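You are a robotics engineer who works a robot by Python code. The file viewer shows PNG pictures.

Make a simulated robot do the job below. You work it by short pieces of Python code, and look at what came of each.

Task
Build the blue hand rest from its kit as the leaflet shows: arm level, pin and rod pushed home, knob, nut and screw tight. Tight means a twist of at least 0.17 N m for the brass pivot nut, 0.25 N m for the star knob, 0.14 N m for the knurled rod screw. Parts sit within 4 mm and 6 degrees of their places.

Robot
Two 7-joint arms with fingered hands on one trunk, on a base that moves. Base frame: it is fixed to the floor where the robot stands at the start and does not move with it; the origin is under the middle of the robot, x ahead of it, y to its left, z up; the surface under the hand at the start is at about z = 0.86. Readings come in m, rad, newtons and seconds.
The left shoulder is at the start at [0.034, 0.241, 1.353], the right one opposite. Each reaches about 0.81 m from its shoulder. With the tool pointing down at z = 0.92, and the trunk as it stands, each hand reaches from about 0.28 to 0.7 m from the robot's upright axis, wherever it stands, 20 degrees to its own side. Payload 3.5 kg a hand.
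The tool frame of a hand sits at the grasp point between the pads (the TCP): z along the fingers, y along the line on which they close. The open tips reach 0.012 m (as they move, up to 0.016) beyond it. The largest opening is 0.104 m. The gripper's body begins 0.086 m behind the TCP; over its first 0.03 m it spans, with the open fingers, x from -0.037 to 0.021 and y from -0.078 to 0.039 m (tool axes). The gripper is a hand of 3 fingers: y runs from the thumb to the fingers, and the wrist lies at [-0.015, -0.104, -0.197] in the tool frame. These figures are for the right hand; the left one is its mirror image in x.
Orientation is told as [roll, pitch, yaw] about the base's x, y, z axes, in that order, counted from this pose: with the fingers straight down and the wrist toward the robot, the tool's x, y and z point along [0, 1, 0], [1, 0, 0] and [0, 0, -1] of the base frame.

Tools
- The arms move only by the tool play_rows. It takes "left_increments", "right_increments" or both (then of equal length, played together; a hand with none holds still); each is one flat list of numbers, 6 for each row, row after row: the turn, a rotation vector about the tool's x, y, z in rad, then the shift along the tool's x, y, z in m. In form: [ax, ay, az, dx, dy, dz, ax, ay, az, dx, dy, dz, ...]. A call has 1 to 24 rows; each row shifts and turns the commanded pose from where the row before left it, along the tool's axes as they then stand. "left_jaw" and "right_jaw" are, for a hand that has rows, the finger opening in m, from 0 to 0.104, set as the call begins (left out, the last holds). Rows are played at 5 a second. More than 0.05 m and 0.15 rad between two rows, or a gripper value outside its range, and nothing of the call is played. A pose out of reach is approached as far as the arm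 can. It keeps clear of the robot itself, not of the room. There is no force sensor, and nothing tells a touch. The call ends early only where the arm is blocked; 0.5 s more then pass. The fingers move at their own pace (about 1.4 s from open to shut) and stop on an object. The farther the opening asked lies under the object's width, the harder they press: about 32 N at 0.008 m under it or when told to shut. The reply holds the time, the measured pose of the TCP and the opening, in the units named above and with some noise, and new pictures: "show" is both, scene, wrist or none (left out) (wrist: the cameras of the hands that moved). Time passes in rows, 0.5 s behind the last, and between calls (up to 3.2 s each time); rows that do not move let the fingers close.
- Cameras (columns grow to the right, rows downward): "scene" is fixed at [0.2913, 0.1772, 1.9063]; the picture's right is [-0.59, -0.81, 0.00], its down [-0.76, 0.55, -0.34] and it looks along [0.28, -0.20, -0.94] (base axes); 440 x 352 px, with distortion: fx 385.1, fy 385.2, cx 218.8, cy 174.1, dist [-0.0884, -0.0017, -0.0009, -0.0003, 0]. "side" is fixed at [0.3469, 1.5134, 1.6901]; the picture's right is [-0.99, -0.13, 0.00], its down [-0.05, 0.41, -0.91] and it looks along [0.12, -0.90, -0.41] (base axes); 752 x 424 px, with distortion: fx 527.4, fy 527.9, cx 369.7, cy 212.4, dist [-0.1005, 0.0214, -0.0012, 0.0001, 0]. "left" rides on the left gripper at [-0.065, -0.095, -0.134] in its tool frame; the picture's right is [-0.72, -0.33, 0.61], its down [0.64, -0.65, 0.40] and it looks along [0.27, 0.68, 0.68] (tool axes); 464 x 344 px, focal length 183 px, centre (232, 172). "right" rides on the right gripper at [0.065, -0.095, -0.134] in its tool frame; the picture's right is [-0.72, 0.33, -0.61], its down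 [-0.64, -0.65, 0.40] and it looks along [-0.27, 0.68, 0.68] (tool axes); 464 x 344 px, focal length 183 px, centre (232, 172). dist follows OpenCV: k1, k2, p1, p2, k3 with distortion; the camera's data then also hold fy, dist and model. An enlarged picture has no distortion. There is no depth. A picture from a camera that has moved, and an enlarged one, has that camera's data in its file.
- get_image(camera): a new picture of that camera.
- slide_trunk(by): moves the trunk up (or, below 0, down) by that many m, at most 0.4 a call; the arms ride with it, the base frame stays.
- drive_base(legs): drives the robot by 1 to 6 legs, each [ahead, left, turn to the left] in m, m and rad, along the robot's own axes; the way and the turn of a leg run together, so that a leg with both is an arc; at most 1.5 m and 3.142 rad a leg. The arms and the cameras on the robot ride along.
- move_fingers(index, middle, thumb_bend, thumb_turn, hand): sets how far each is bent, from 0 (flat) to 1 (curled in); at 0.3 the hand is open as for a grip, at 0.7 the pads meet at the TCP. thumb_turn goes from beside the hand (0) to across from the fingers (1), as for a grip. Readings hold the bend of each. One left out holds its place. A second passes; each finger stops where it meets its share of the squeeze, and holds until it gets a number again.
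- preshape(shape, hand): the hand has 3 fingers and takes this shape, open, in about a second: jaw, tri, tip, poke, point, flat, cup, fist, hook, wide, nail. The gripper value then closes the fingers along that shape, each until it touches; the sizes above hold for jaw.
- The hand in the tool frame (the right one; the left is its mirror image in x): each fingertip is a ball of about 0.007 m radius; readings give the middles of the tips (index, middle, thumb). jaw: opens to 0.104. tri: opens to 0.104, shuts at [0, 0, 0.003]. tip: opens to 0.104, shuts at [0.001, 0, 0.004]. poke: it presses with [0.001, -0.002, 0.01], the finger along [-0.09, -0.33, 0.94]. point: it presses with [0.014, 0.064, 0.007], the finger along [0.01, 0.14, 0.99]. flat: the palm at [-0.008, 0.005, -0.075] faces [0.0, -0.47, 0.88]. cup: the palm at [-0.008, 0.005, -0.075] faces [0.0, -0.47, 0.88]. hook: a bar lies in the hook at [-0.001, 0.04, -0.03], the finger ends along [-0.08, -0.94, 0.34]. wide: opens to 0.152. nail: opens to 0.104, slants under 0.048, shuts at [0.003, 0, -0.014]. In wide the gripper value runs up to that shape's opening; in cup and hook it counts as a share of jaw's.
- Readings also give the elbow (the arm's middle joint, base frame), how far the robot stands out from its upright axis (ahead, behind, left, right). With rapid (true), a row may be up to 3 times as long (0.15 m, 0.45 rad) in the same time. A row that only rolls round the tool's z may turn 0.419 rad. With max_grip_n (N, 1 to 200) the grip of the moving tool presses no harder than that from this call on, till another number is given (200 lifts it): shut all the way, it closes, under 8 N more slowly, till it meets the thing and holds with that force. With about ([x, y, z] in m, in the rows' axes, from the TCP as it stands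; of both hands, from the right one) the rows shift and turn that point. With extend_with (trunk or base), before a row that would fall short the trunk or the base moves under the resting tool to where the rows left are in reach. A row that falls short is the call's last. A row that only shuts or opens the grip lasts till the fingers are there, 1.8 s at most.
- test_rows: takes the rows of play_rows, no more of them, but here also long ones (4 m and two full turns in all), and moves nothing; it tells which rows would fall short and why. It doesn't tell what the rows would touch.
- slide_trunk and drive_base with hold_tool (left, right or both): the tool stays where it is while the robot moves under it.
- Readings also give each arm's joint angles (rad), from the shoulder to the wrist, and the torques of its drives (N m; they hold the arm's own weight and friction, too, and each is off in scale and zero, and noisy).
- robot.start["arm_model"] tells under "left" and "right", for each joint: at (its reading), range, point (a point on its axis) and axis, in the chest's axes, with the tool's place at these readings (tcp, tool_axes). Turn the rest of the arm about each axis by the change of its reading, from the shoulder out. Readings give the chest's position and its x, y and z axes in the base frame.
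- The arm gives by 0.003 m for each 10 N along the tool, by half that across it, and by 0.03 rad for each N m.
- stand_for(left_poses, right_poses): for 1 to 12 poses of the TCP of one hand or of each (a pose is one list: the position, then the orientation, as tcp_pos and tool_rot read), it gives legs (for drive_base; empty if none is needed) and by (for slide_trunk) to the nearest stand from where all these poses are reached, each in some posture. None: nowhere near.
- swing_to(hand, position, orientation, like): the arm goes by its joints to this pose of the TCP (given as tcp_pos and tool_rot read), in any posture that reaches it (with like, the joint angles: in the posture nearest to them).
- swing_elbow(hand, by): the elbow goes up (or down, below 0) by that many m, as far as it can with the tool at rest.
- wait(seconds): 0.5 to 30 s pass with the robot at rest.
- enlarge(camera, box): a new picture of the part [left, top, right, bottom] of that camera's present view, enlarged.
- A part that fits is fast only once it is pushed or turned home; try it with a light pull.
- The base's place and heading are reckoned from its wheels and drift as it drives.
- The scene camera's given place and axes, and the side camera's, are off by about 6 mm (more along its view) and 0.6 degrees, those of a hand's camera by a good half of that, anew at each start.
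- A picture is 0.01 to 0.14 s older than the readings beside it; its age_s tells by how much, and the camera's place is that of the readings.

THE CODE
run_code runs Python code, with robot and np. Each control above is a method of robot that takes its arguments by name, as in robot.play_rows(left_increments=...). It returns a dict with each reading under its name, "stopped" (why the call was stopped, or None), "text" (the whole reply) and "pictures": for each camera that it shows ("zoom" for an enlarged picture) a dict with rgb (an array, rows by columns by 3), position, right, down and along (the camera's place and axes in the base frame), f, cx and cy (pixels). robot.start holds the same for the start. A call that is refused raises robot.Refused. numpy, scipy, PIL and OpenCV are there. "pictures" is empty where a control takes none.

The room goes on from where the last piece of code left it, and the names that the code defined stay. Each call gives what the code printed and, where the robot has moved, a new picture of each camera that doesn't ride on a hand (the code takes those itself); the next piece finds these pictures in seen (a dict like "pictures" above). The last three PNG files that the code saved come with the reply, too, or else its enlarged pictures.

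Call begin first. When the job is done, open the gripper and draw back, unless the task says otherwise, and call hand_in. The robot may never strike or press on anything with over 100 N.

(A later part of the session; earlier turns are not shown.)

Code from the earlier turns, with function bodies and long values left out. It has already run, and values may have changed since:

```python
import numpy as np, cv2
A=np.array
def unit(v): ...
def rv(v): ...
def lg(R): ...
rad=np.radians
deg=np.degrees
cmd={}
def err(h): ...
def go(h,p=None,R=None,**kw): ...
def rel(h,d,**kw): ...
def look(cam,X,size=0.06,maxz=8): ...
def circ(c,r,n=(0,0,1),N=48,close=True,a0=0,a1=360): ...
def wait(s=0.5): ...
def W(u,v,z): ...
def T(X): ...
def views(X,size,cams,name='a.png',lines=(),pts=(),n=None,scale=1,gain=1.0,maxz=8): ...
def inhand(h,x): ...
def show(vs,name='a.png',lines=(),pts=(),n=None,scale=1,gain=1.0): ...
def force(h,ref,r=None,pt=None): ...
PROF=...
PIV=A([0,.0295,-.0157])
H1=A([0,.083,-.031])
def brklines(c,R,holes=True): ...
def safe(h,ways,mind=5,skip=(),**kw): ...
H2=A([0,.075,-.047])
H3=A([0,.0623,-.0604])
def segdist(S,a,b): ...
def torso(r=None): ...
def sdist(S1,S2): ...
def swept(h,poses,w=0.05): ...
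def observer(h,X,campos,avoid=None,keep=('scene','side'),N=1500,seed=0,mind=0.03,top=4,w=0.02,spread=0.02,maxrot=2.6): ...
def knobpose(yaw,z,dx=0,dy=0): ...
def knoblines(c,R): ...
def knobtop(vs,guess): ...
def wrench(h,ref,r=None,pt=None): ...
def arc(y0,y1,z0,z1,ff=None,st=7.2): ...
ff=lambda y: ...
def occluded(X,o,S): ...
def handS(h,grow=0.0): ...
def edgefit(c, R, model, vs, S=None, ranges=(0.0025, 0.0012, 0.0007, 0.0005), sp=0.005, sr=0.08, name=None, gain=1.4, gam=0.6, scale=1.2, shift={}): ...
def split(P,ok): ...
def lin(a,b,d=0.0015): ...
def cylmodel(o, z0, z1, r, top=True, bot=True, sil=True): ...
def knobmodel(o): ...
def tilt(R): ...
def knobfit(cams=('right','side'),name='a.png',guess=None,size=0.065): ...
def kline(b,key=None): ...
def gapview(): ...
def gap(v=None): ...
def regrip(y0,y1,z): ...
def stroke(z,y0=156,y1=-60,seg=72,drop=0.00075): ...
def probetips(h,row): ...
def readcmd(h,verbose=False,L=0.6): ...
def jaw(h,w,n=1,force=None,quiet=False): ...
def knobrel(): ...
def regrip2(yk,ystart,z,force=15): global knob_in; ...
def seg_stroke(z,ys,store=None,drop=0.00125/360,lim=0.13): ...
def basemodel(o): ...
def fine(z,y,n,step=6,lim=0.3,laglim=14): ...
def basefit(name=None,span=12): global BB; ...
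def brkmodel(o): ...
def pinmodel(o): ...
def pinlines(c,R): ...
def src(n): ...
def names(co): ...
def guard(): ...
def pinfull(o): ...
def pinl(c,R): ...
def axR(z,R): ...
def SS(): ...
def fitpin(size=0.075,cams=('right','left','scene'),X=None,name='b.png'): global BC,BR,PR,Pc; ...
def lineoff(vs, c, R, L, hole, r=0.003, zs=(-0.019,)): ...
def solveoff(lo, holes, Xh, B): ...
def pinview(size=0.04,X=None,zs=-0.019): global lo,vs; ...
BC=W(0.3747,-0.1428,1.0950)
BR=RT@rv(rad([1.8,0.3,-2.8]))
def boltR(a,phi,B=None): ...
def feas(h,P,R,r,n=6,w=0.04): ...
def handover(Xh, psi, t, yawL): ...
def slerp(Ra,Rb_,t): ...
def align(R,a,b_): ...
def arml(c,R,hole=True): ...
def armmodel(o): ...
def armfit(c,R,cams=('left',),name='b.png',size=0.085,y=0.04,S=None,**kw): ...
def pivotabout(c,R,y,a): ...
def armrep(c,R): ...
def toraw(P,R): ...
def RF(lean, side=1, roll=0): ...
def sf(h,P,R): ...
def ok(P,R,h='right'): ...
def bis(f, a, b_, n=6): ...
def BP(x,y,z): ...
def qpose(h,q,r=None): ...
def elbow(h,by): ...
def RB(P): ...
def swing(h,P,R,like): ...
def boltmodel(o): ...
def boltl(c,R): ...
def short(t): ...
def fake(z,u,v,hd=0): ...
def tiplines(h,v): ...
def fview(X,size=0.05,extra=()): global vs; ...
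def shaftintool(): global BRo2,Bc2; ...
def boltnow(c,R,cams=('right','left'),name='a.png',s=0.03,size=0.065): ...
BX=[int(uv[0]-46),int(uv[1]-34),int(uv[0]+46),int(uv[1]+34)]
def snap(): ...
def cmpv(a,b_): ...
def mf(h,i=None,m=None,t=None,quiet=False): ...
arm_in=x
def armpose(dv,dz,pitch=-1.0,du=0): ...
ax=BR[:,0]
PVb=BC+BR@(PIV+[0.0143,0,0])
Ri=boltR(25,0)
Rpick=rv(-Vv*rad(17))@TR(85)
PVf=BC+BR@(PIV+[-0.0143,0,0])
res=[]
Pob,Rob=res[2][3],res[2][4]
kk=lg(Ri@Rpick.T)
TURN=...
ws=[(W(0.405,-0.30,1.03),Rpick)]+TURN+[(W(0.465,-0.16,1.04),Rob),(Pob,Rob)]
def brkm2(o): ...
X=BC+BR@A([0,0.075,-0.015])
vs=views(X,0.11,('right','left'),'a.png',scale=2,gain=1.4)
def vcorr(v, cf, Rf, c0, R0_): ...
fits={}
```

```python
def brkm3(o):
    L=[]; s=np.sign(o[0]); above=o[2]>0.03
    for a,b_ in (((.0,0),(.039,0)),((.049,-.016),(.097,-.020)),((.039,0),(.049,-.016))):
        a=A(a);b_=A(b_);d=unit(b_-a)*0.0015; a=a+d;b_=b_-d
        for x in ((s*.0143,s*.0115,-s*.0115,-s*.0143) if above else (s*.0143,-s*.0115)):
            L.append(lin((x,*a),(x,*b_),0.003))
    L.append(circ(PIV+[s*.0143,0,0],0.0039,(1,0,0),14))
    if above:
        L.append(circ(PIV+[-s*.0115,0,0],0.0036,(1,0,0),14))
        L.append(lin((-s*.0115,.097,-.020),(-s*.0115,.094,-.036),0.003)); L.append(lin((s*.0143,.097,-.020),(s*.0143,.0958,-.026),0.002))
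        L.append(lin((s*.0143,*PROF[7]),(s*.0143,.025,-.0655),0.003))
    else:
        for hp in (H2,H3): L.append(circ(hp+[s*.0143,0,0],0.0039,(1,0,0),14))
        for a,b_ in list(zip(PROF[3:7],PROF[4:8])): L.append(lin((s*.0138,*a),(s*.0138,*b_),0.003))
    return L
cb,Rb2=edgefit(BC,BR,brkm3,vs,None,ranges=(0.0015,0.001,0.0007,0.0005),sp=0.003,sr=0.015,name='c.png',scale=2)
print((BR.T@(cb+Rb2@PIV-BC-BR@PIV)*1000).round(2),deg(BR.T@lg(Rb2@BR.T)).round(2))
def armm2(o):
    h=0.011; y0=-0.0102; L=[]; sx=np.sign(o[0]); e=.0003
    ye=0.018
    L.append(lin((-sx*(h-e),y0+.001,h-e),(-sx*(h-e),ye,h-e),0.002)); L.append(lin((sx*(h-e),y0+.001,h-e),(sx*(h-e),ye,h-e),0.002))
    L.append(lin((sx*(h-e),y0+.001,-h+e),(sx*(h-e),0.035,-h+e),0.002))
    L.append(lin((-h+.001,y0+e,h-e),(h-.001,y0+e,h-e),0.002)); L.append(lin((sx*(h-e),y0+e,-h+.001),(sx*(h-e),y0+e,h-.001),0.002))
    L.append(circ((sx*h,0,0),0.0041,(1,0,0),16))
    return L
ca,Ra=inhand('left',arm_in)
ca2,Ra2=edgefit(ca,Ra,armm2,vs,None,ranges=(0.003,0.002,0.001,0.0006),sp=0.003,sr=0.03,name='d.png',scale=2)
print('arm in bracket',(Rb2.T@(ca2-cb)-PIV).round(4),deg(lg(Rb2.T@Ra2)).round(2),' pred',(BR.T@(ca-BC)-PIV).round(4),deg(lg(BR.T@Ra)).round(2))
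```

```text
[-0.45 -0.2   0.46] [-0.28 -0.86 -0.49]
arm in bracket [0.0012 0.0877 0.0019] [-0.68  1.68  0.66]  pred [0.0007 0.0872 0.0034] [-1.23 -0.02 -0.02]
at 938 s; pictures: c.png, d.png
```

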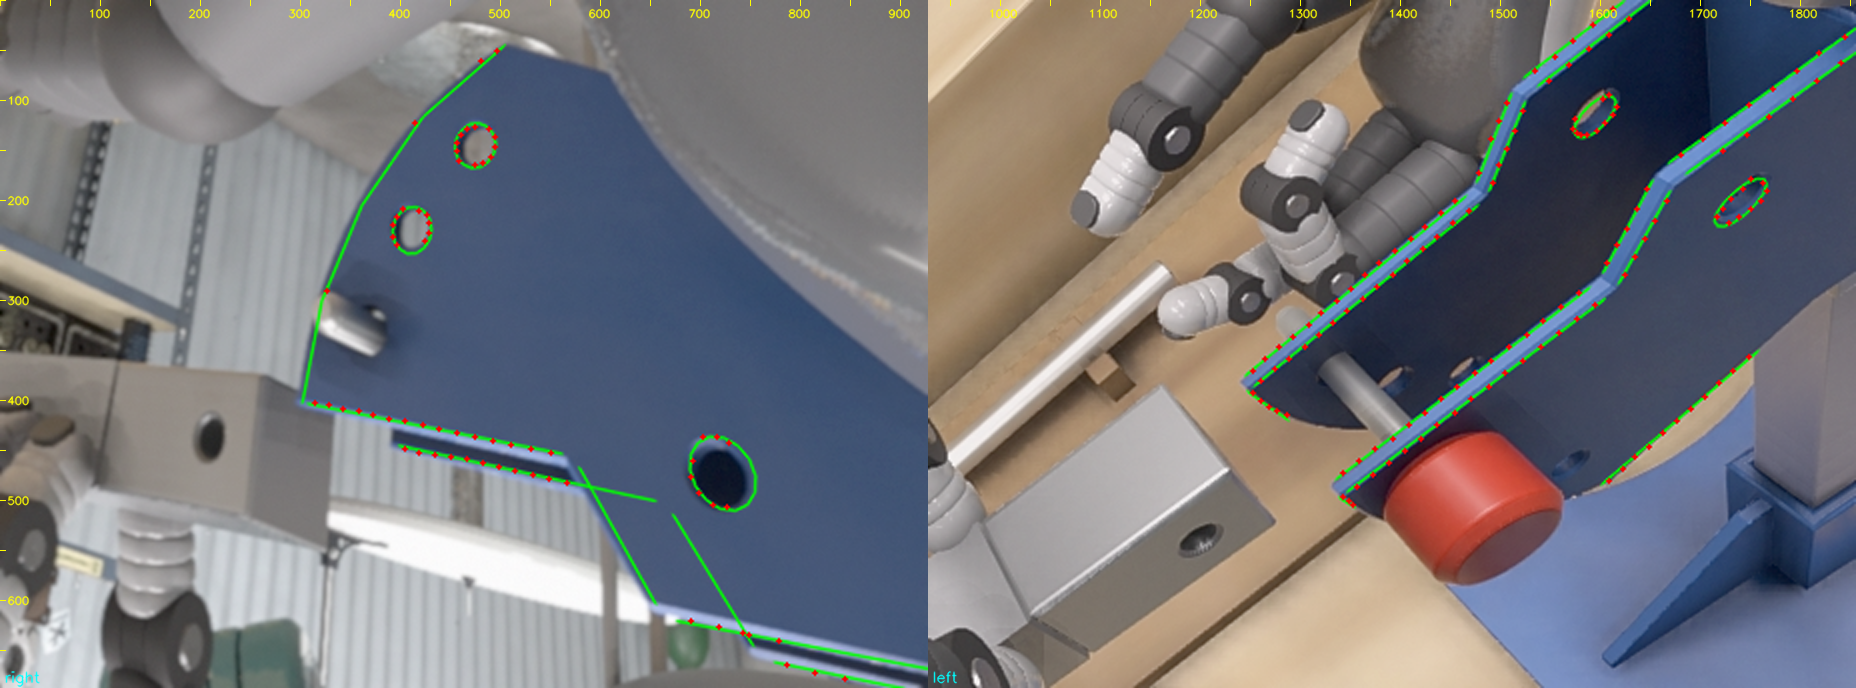

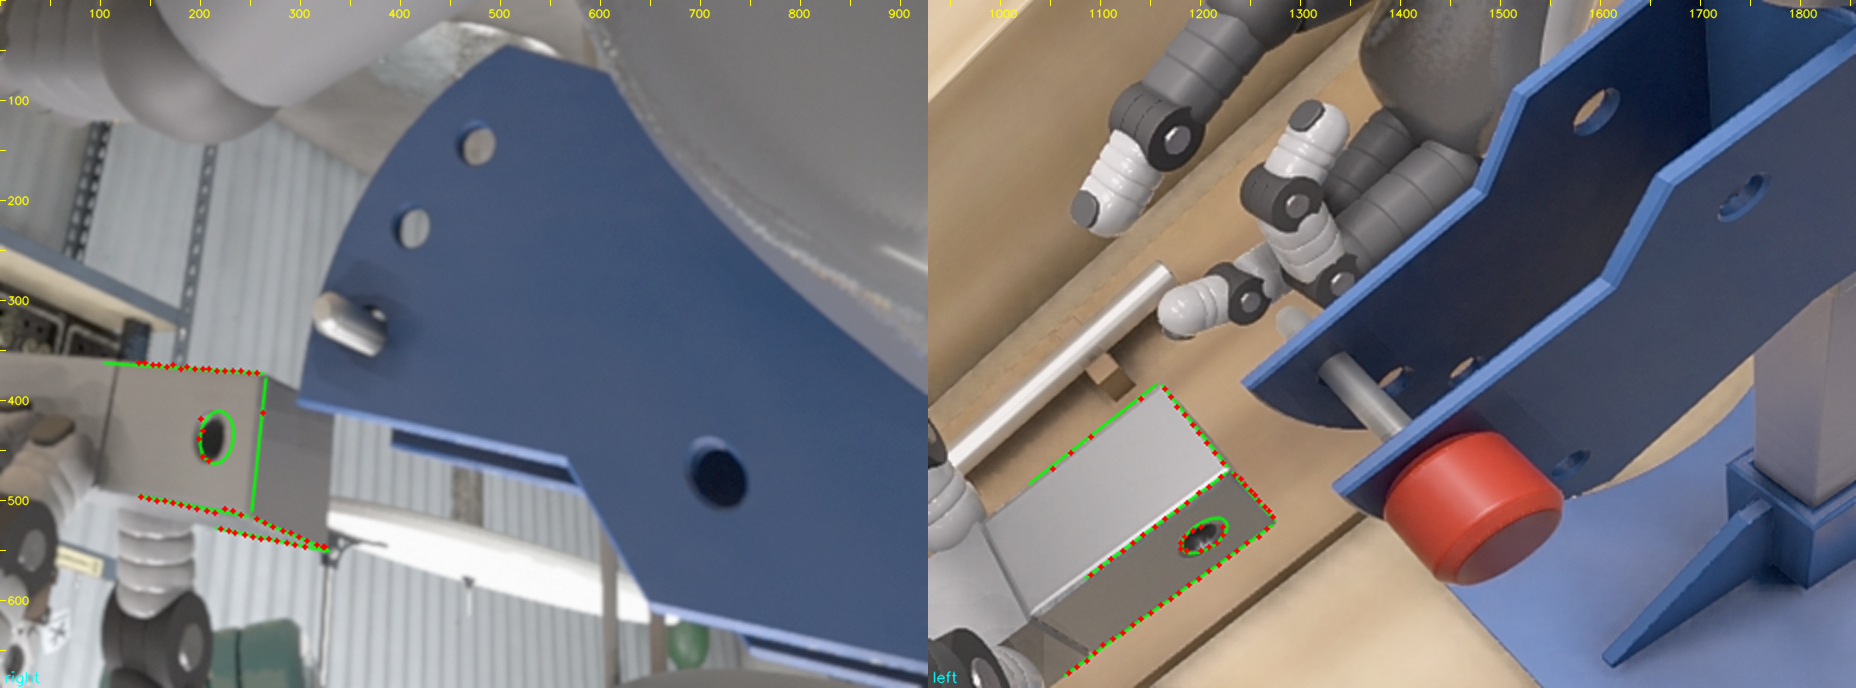

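```python
def relfit(dv,size=0.11,cams=('right','left'),model=None,name='d.png',X=None):
    global vs,cb,Rb2,ca2,Ra2
    X=BC+BR@A([0,0.0295+dv*0.5,-0.018]) if X is None else X
    vs={k:look(k,X,size) for k in cams}
    ca,Ra=inhand('left',arm_in)
    Sa=np.r_[[np.r_[ca+Ra@A([0,y,0.002]),0.0135] for y in np.arange(0,0.1,0.006)]]
    cb,Rb2=edgefit(BC,BR,brkm3,vs,np.r_[SS()],ranges=(0.0018,0.001,0.0007,0.0005),sp=0.003,sr=0.012,name='c.png',scale=2)
    ca2,Ra2=edgefit(ca,Ra,model or armm2,vs,None,ranges=(0.002,0.0012,0.0007,0.0005),sp=0.003,sr=0.02,name=name,scale=2)
    print('brk',(BR.T@(cb+Rb2@PIV-BC-BR@PIV)*1000).round(2),deg(BR.T@lg(Rb2@BR.T)).round(2))
    print('arm in bracket',(Rb2.T@(ca2-cb)-PIV).round(4),deg(lg(Rb2.T@Ra2)).round(2),' pred',(BR.T@(ca-BC)-PIV).round(4),deg(lg(BR.T@Ra)).round(2))
    return Rb2.T@(ca2-cb)-PIV,Rb2.T@Ra2
# move by the relative measurement
def armto(cur,tgt,Rt,frac=1.0,**kw):
    c=BC+BR@(PIV+cur[0]); R=BR@cur[1]; c2=BC+BR@(PIV+A(tgt)); D=rv(frac*lg(BR@Rt@R.T))
    P,Q=cmd['left']; go('left',c2+D@(P-c),D@Q,**kw)
ref0=wait(0.5)
cur=(Rb2.T@(ca2-cb)-PIV,Rb2.T@Ra2)
armto(cur,(0,0.081,0.0022),rv([rad(-1),0,0]),0.7,step=0.004)
cur=relfit(0.081)
```

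```text
left t 938.9 p [ 0.3732 -0.0918  1.0967] rpy [ -3.2  -0.4 -19.1] err mm [-0.8 -0.1 -0.1] deg [-0.17  0.46  0.04] w 0.0186 q [ 0.34  0.21 -0.7   2.11  0.02 -1.67  0.7 ]
brk [-0.13 -0.29  0.37] [-0.29 -0.84 -0.41]
arm in bracket [-0.0005  0.081   0.002 ] [-1.35  1.02  0.01]  pred [-0.0012  0.0808  0.0027] [-1.52 -0.88 -0.43]
at 939 s; pictures: scene, side, c.png, d.png
```

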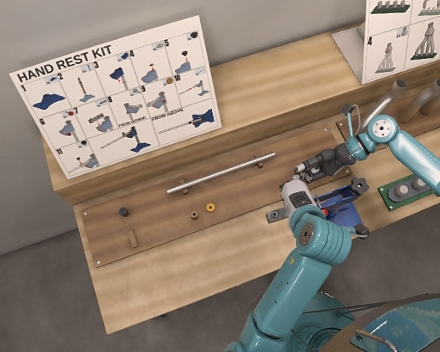

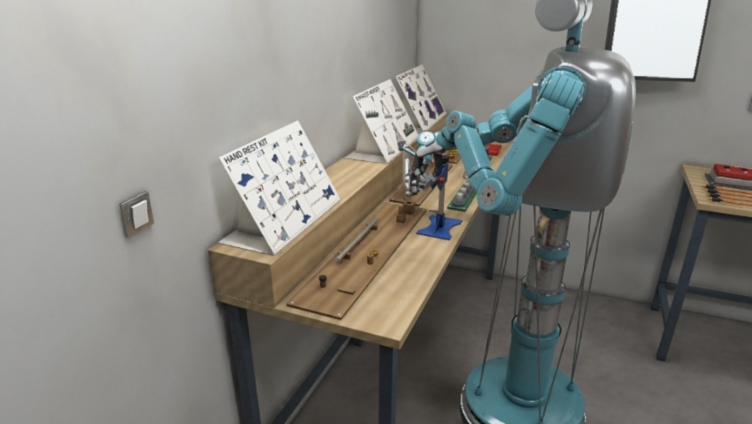

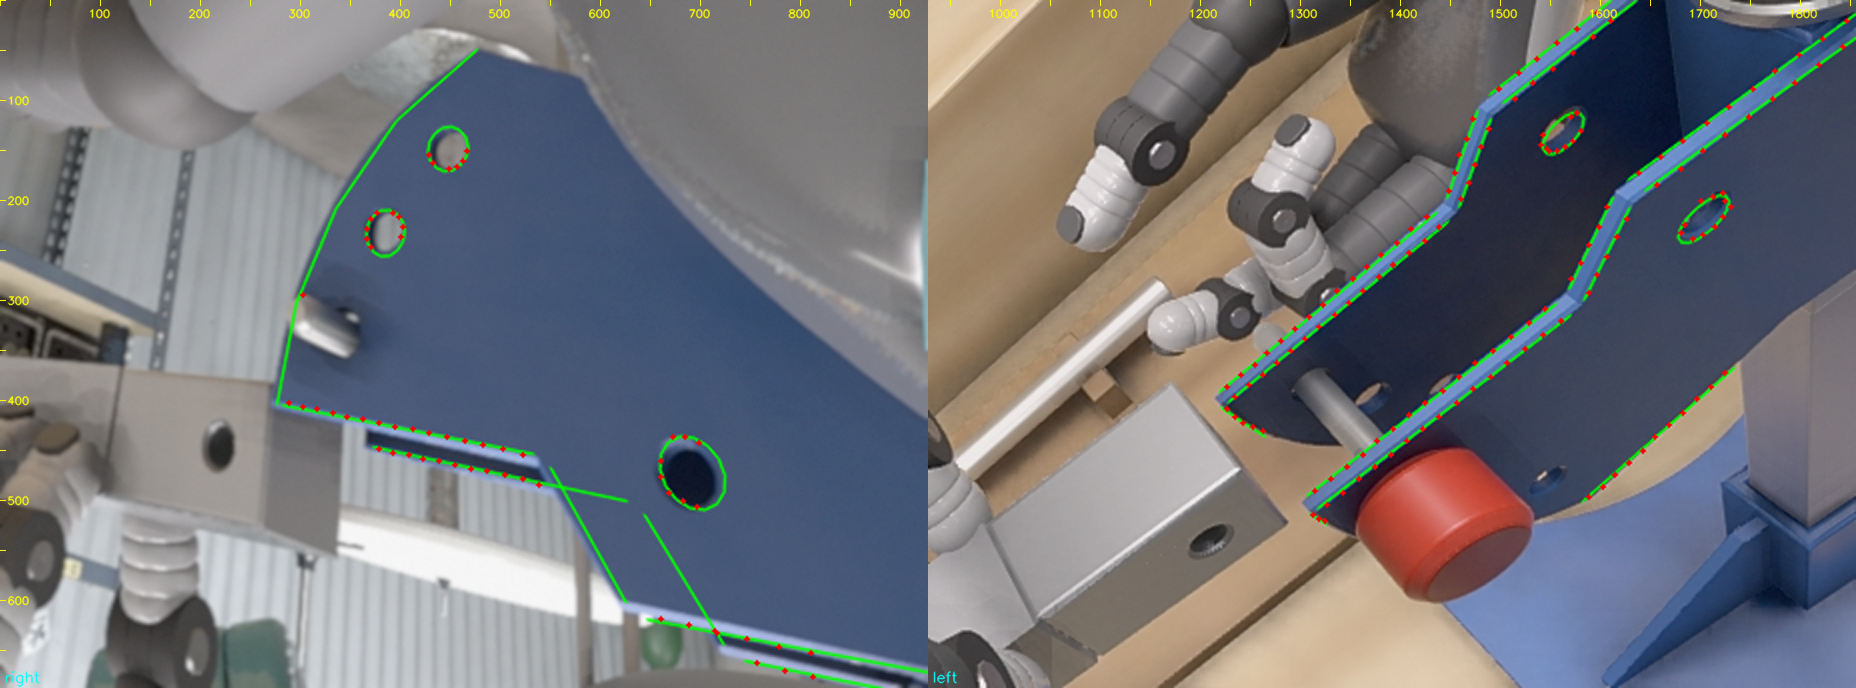

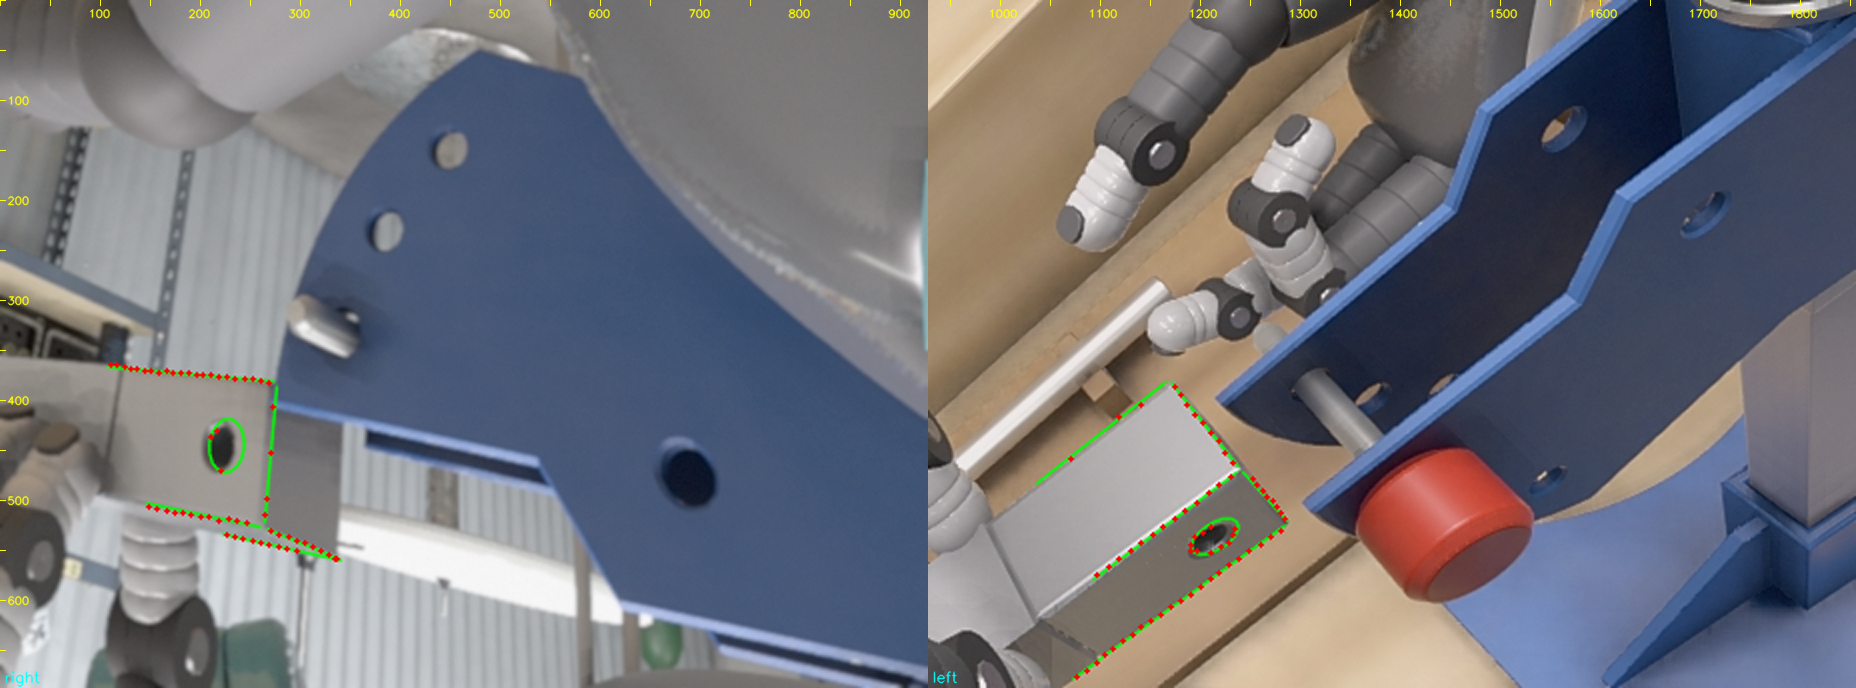

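```python
print(BX)
s0=snap()
rel('left',BR@A([0.0003,0,0]),quiet=True)
ref0=wait(0.5)
for i in range(4):
    rel('left',BR@A([0,-0.002,0]),step=0.002,quiet=True); print(force('left',ref0).round(1),err('left')[0].round(1)); cmpv(s0,snap())
cur=relfit(0.073)
```

```text
[166, 158, 258, 226]
[ 0.3  0.1 -0.1] [1.3 1.3 0.9]
[-1.3  0.4  1.5] [0.4 0.4 1. ]
[ 0.9 -0.7 -1. ] [-0.3 -1.   0.2]
[ 0.4  0.3 -0.2] [0.2 0.6 0.9]
brk [-0.65  0.97  0.13] [-0.58 -0.8  -0.26]
arm in bracket [-0.0001  0.0732  0.0029] [-0.61  0.72  1.01]  pred [-0.0013  0.0738  0.0031] [-1.52 -0.88 -0.48]
at 942 s; pictures: scene, side, c.png, d.png
```

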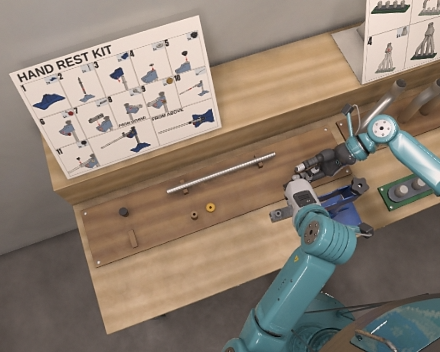

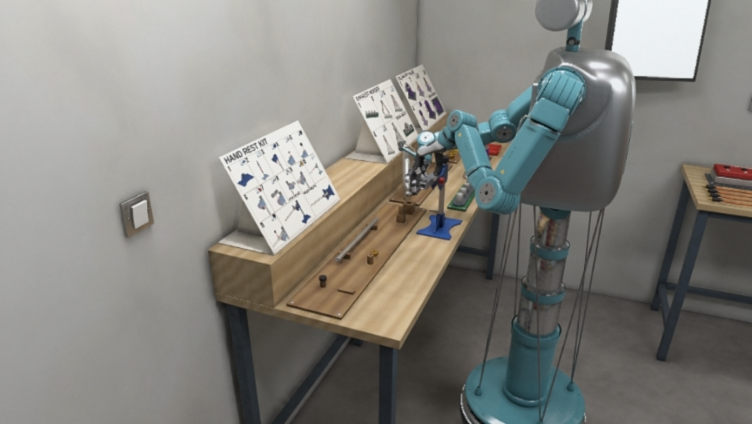

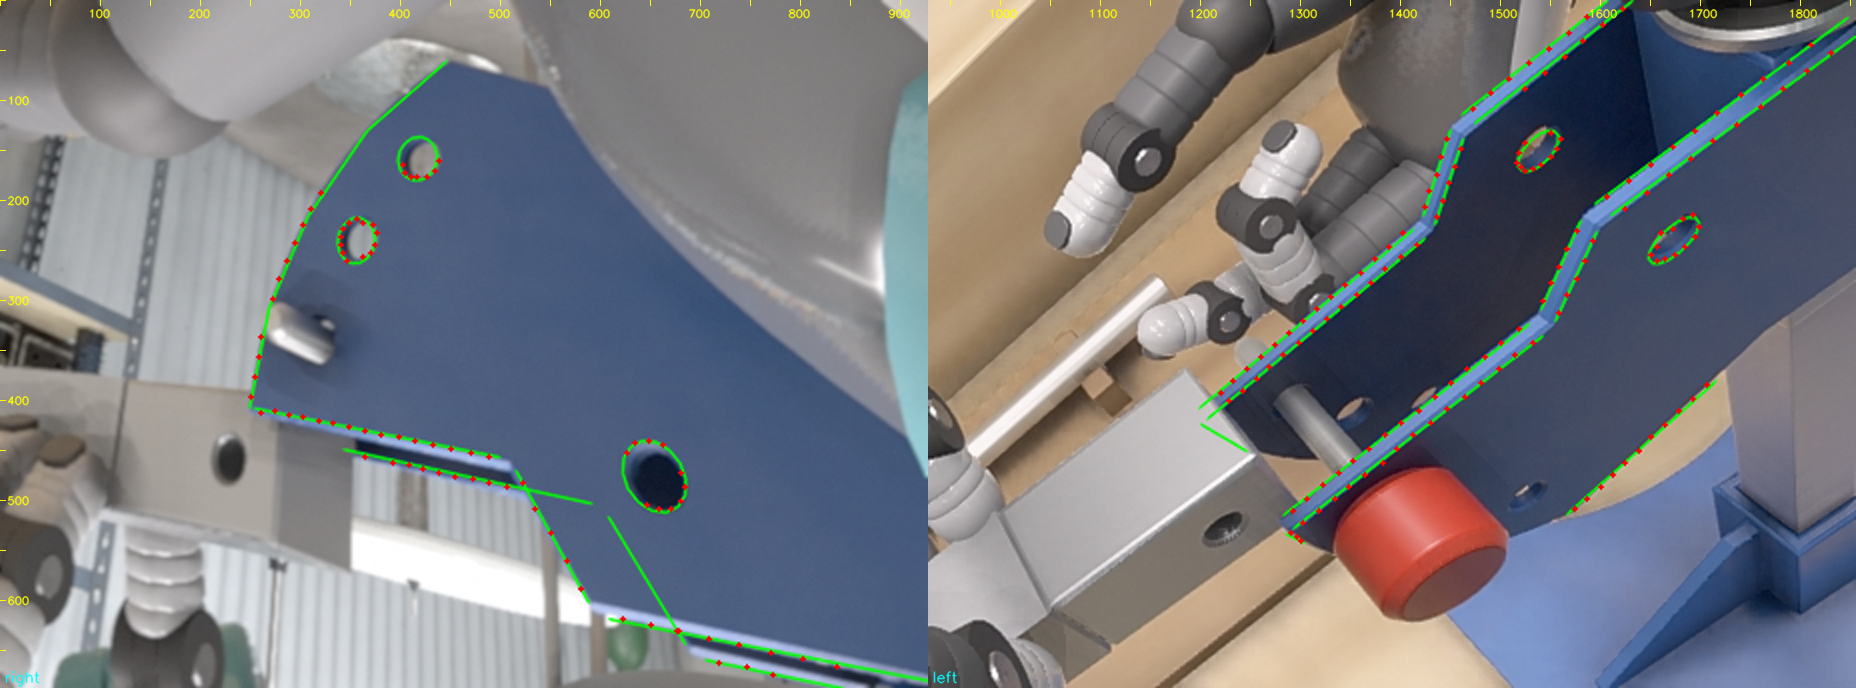

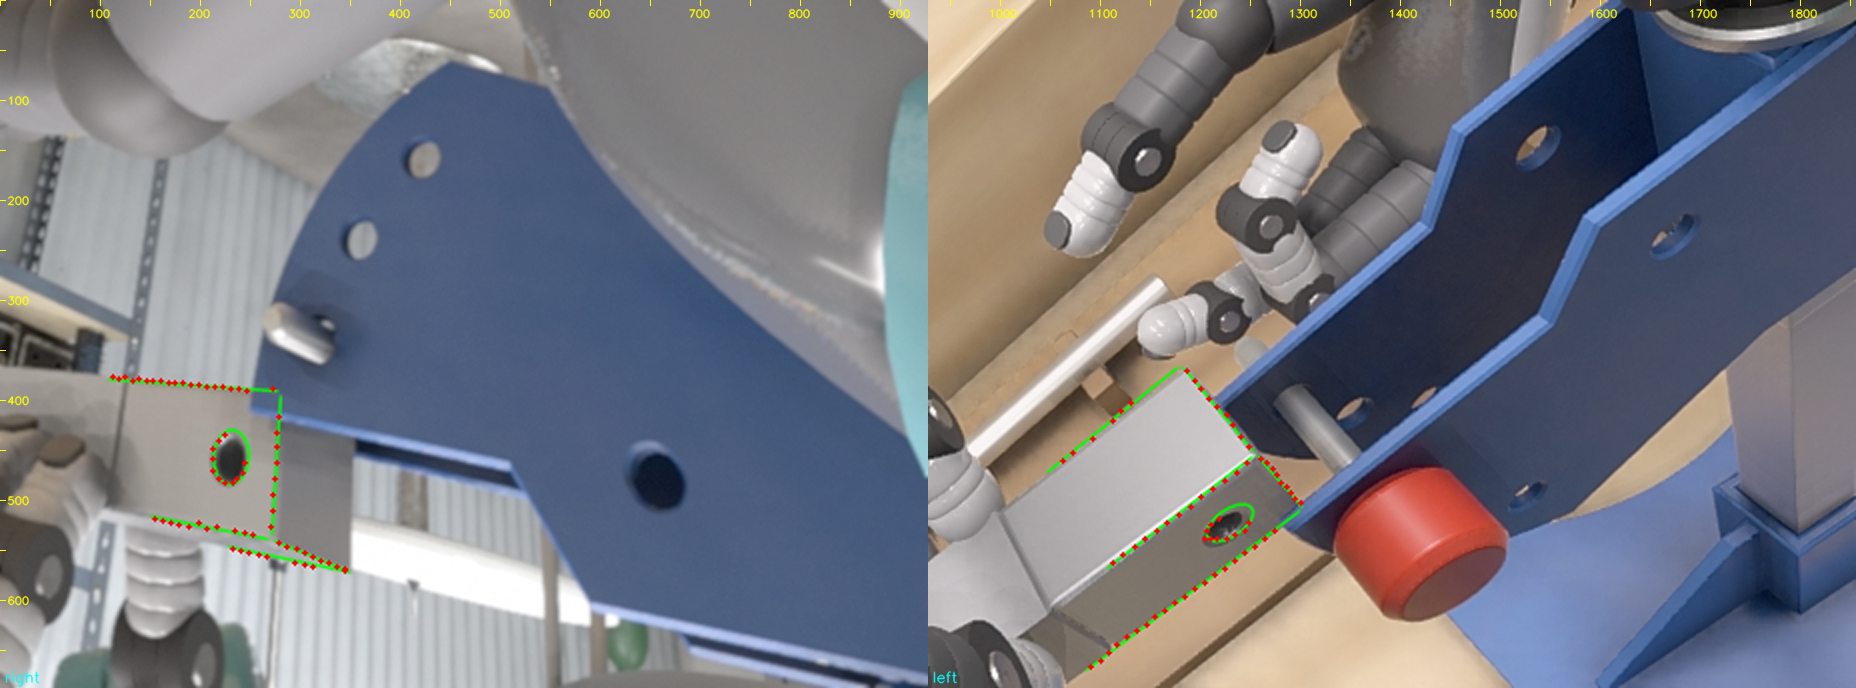

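```python
for i in range(8):
    rel('left',BR@A([0,-0.00475,0]),step=0.0024,quiet=True); F=force('left',ref0); print(F.round(1),err('left')[0].round(1))
    if np.linalg.norm(F)>4: break
def armm3(o):
    h=0.011; y0=-0.0105; L=[]; sx=np.sign(o[0]); e=.0003; ye=0.018
    L.append(lin((-sx*(h-e),y0+.001,h-e),(-sx*(h-e),ye,h-e),0.002)); L.append(lin((sx*(h-e),y0+.001,h-e),(sx*(h-e),ye,h-e),0.002))
    L.append(lin((-h+.001,y0+e,h-e),(h-.001,y0+e,h-e),0.002)); L.append(lin((sx*(h-e),y0+e,0.001),(sx*(h-e),y0+e,h-.001),0.002))
    return L
cur=relfit(0.05,model=armm3)
```

```text
[-0.8  0.4  1.4] [-1.2 -0.4  1. ]
[ 0.9  0.2 -0.6] [-0.4 -0.8  0.4]
[0.3 0.3 0.5] [-2.   0.1 -0.1]
[-0.7  0.9  2. ] [ 1.2 -1.   0.8]
[0.6 0.6 0.3] [-1.2 -0.1 -0.7]
[1.1 0.6 0.1] [ 0.3 -1.9  0.5]
[0.5 0.8 0.6] [1.  0.  1.6]
[0.6 0.6 0.6] [-0.6 -0.2  1.8]
brk [-0.48  0.15  0.15] [-0.31 -1.19  0.24]
arm in bracket [-0.0009  0.035   0.0038] [-0.72  2.87  0.02]  pred [-0.0013  0.0352  0.0043] [-1.48 -0.88 -0.45]
at 948 s; pictures: scene, side, c.png, d.png
```

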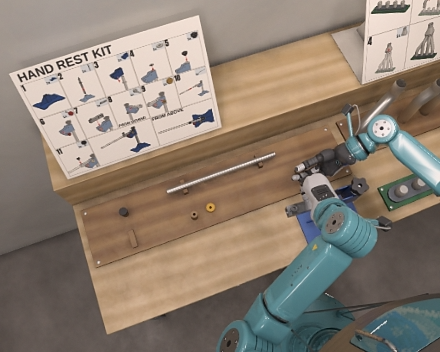

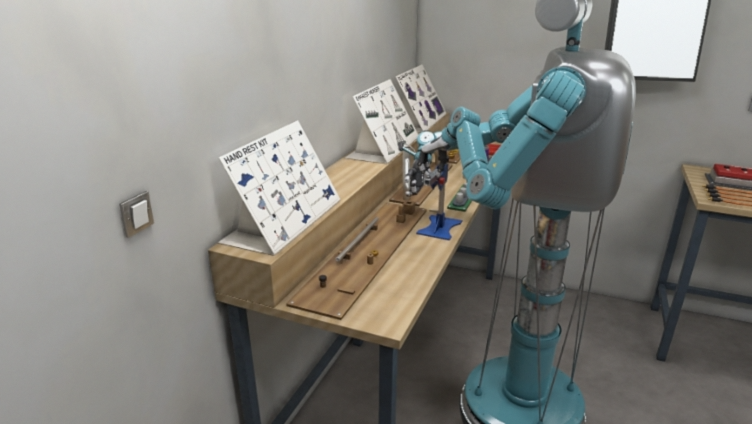

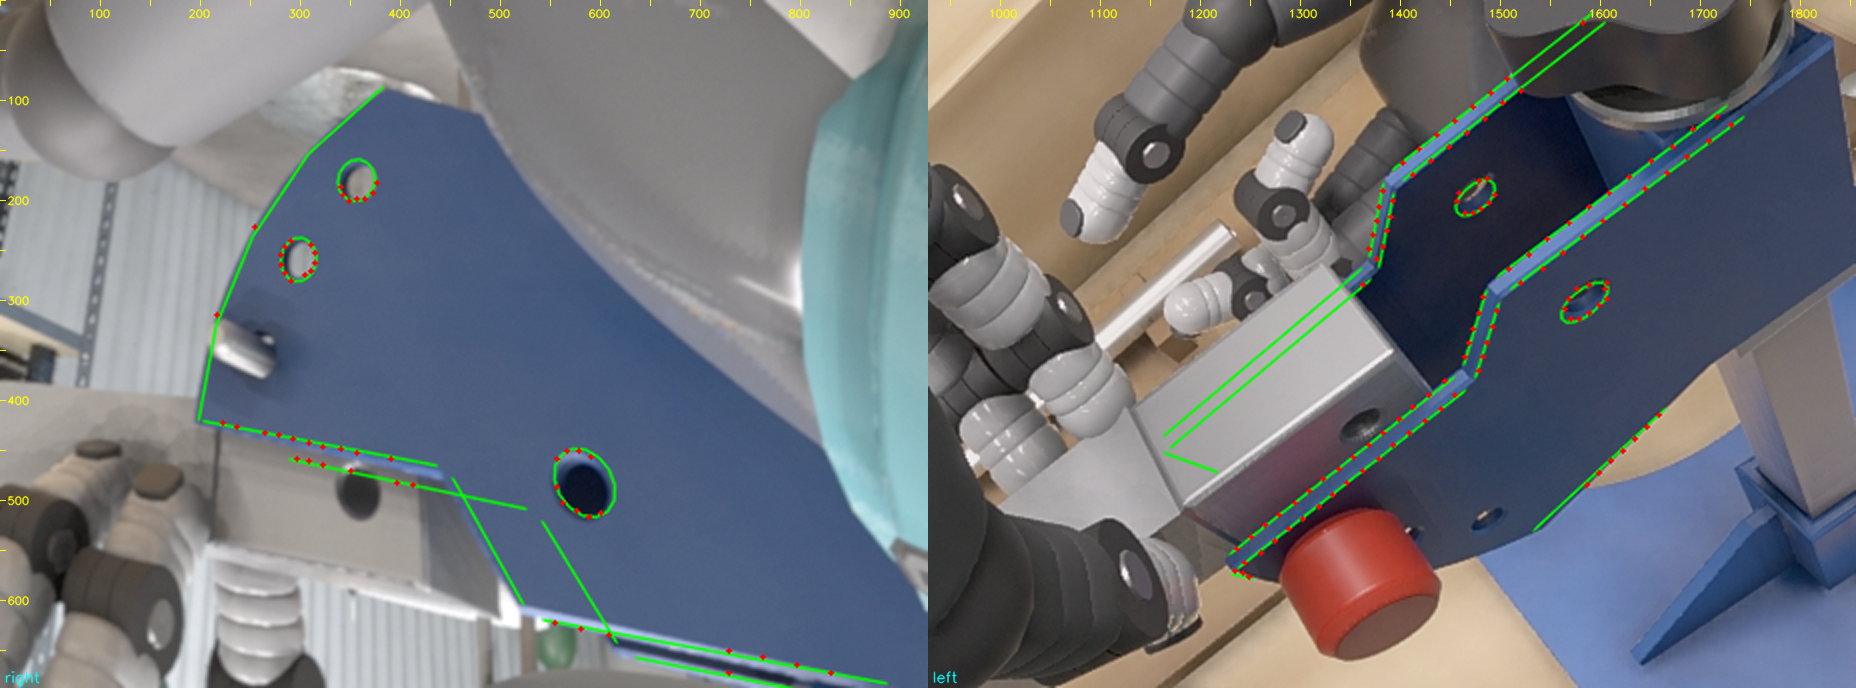

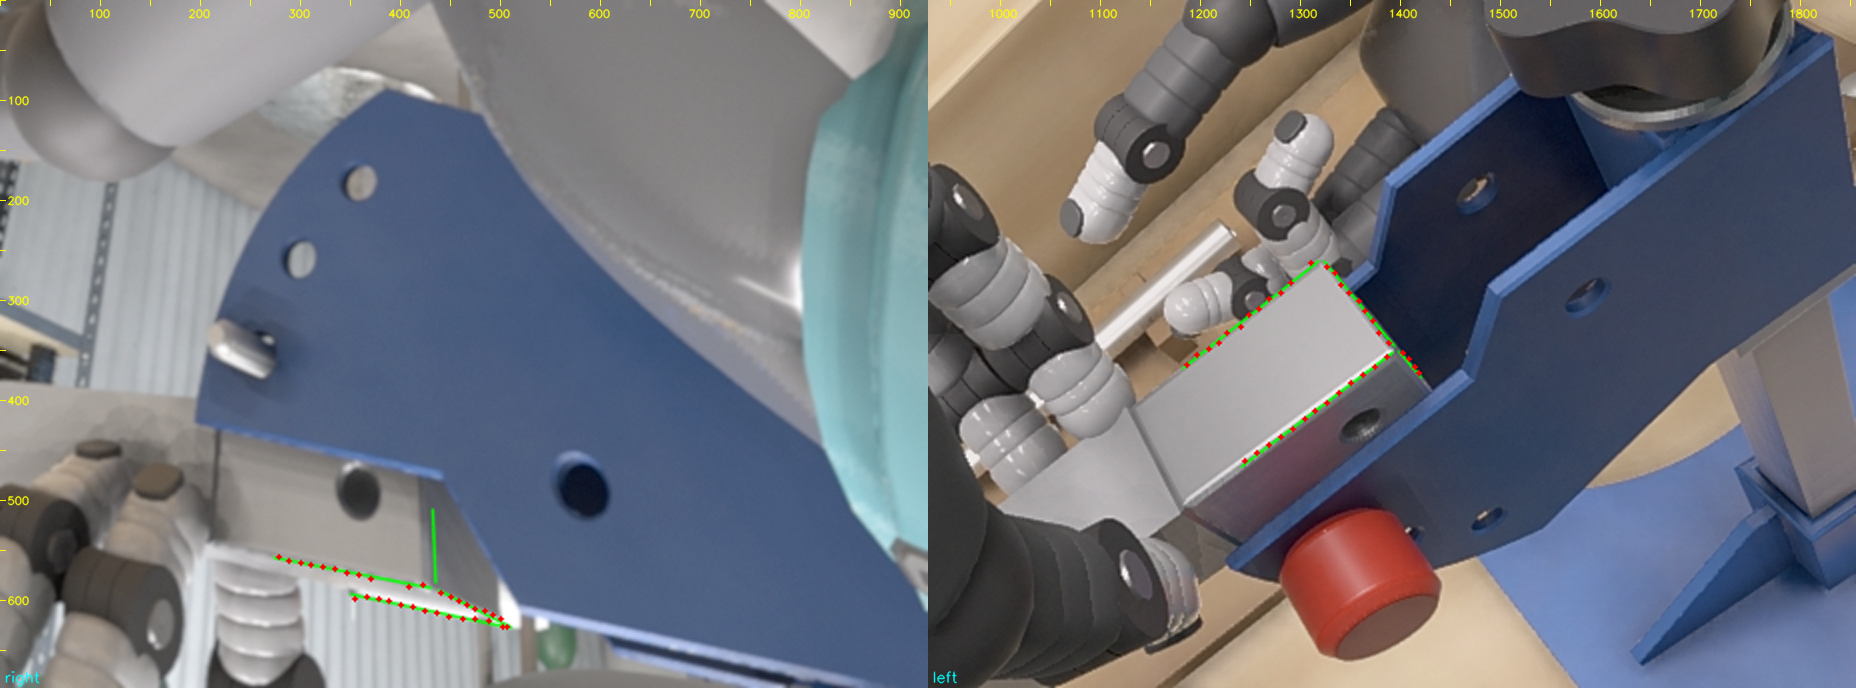

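```python
for i in range(8):
    rel('left',BR@A([0.00003,-0.0042,-0.0001]),step=0.0021,quiet=True); F=force('left',ref0); print(F.round(1),err('left')[0].round(1))
    if np.linalg.norm(F)>4: break
ca,Ra=inhand('left',arm_in); print((BR.T@(ca-BC)-PIV).round(4))
vs=views(BC+BR@A([0,0.05,-0.015]),0.09,('right','left'),'a.png',scale=2,gain=1.5)
```

```text
[-0.4  1.   2. ] [-0.7 -0.4  1.7]
[0.5 0.7 0.7] [0.8 0.2 0.6]
[0.3 0.8 1.4] [-0.9 -0.3  0.2]
[0.8 0.3 0.6] [0.  0.2 1.1]
[0.2 0.6 0.9] [-0.4 -0.2  0.8]
[0.2 0.8 1.1] [ 0.8 -0.2  1.2]
[ 0.9 -0.1  0.7] [-0.5  0.7  1.6]
[-0.   0.6  1.3] [-1.9  0.1  1.2]
[-0.0017  0.0009  0.0034]
at 956 s; pictures: scene, side, a.png
```

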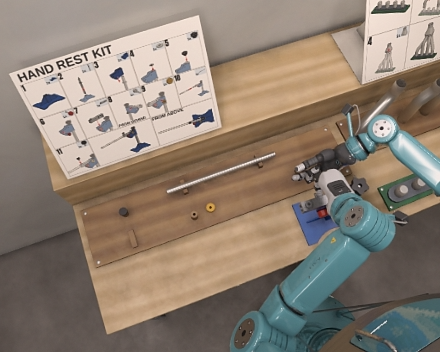

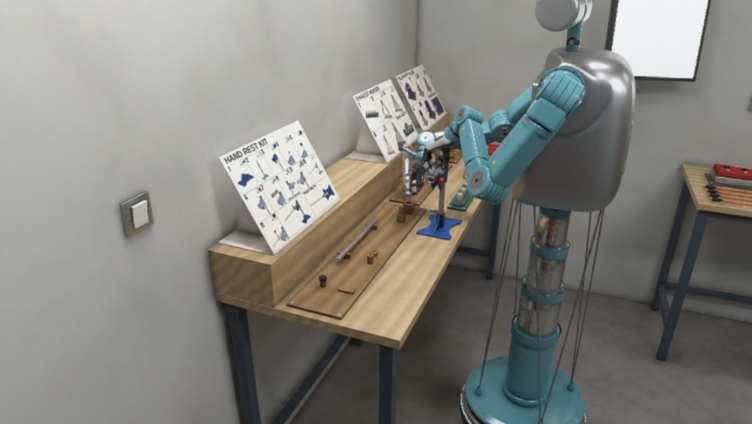

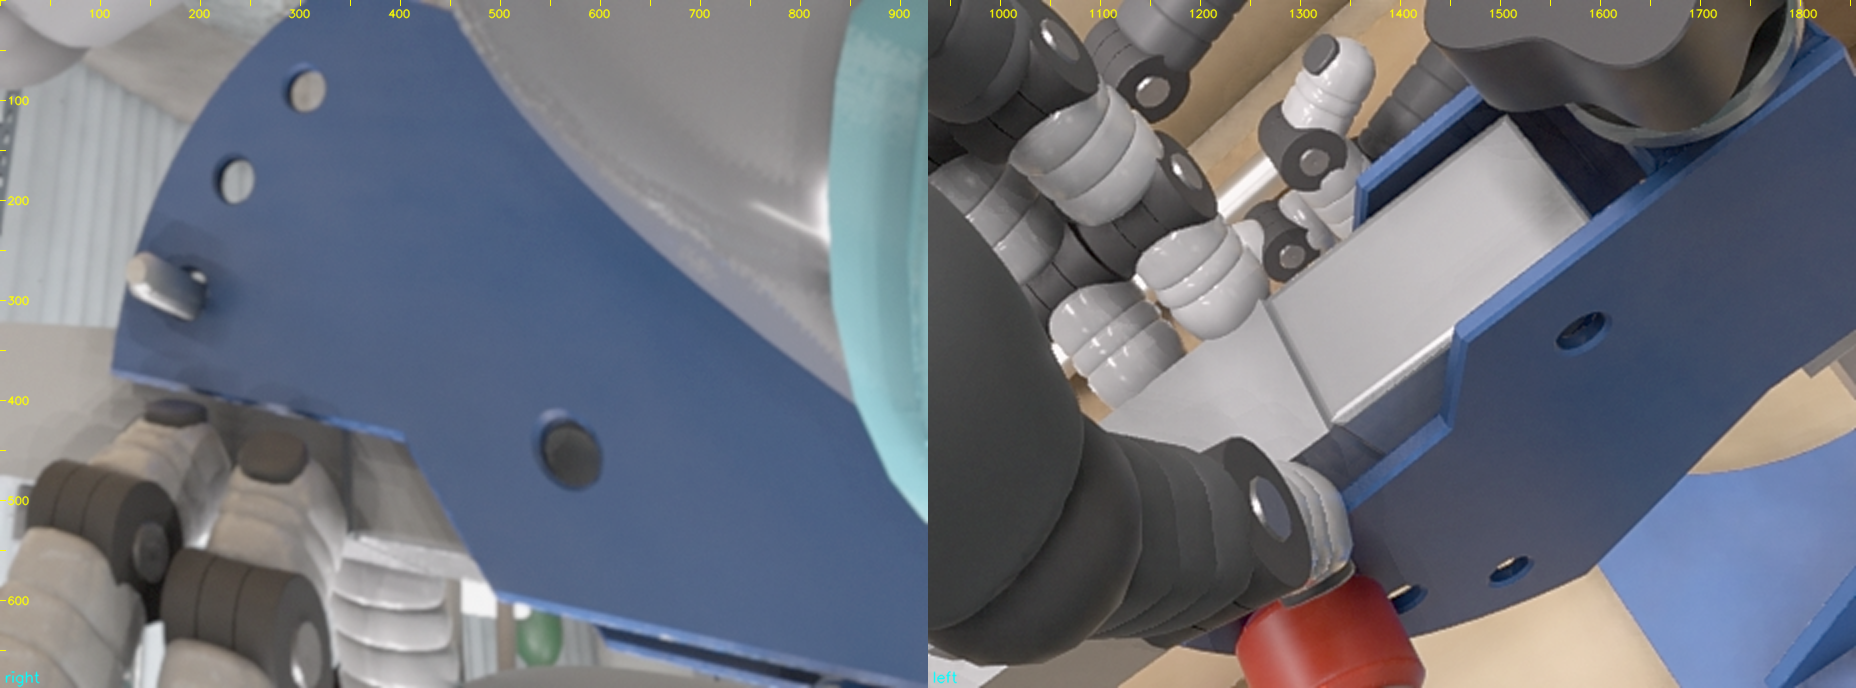

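```python
def boost(v,lo=None,hi=None,gam=0.7):
    x=v['rgb'].astype(np.float32); lo=np.percentile(x,0.3) if lo is None else lo; hi=np.percentile(x,90) if hi is None else hi
    return dict(v,rgb=(255*np.clip((x-lo)/(hi-lo),0,1)**gam).astype(np.uint8))
def avglook(k,X,size,n=4):
    L=[look(k,X,size) for i in range(n)]; v=dict(L[0]); v['rgb']=np.mean([l['rgb'] for l in L],0).astype(np.uint8); return v
def holes(name='b.png',size=0.02,n=3):
    hv={'right':avglook('right',PVb,size,n),'left':avglook('left',PVf,size,n)}
    show({k:boost(v) for k,v in hv.items()},name,scale=2); return hv
hv=holes()
```

```text
at 956 s; pictures: b.png
```

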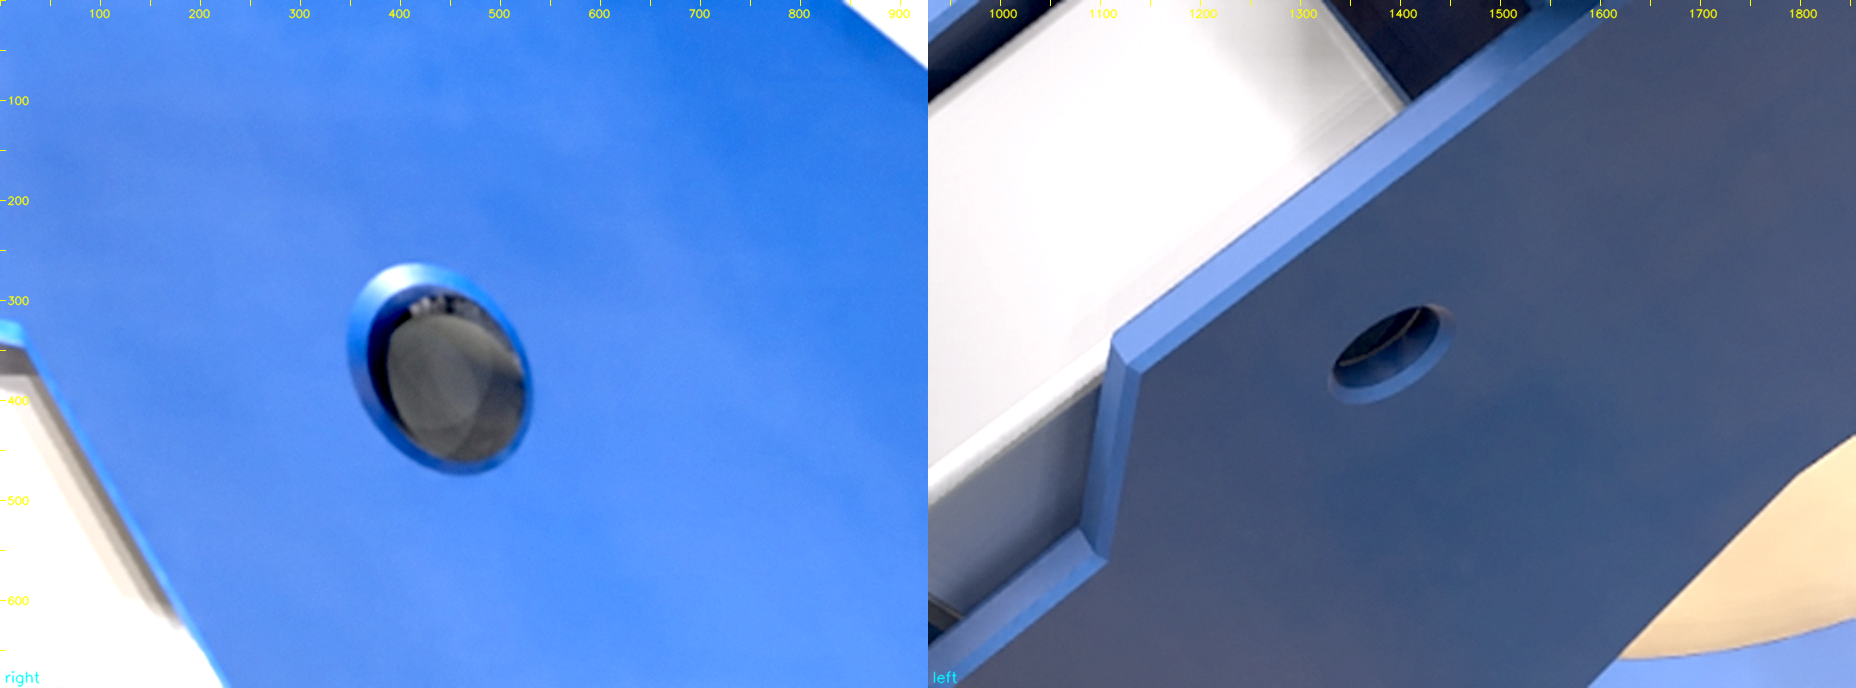

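```python
for i in range(3):
    rel('left',BR@A([0,0,-0.0005]),quiet=True); F=force('left',ref0); print(F.round(1),err('left')[0].round(1))
ca,Ra=inhand('left',arm_in); print((BR.T@(ca-BC)-PIV).round(4))
hv=holes()
vs=views(BC+BR@A([0,0.07,-0.02]),0.05,('right','side'),'a.png',scale=1.5,gain=1.5)
```

```text
[-0.3  0.6  1.8] [-1.8  0.   1.8]
[-0.   0.7  1.7] [0.9 0.5 1.6]
[0.5 0.2 0.9] [-1.2 -1.7  0.8]
[-0.0011 -0.      0.0017]
at 957 s; pictures: scene, side, b.png, a.png
```

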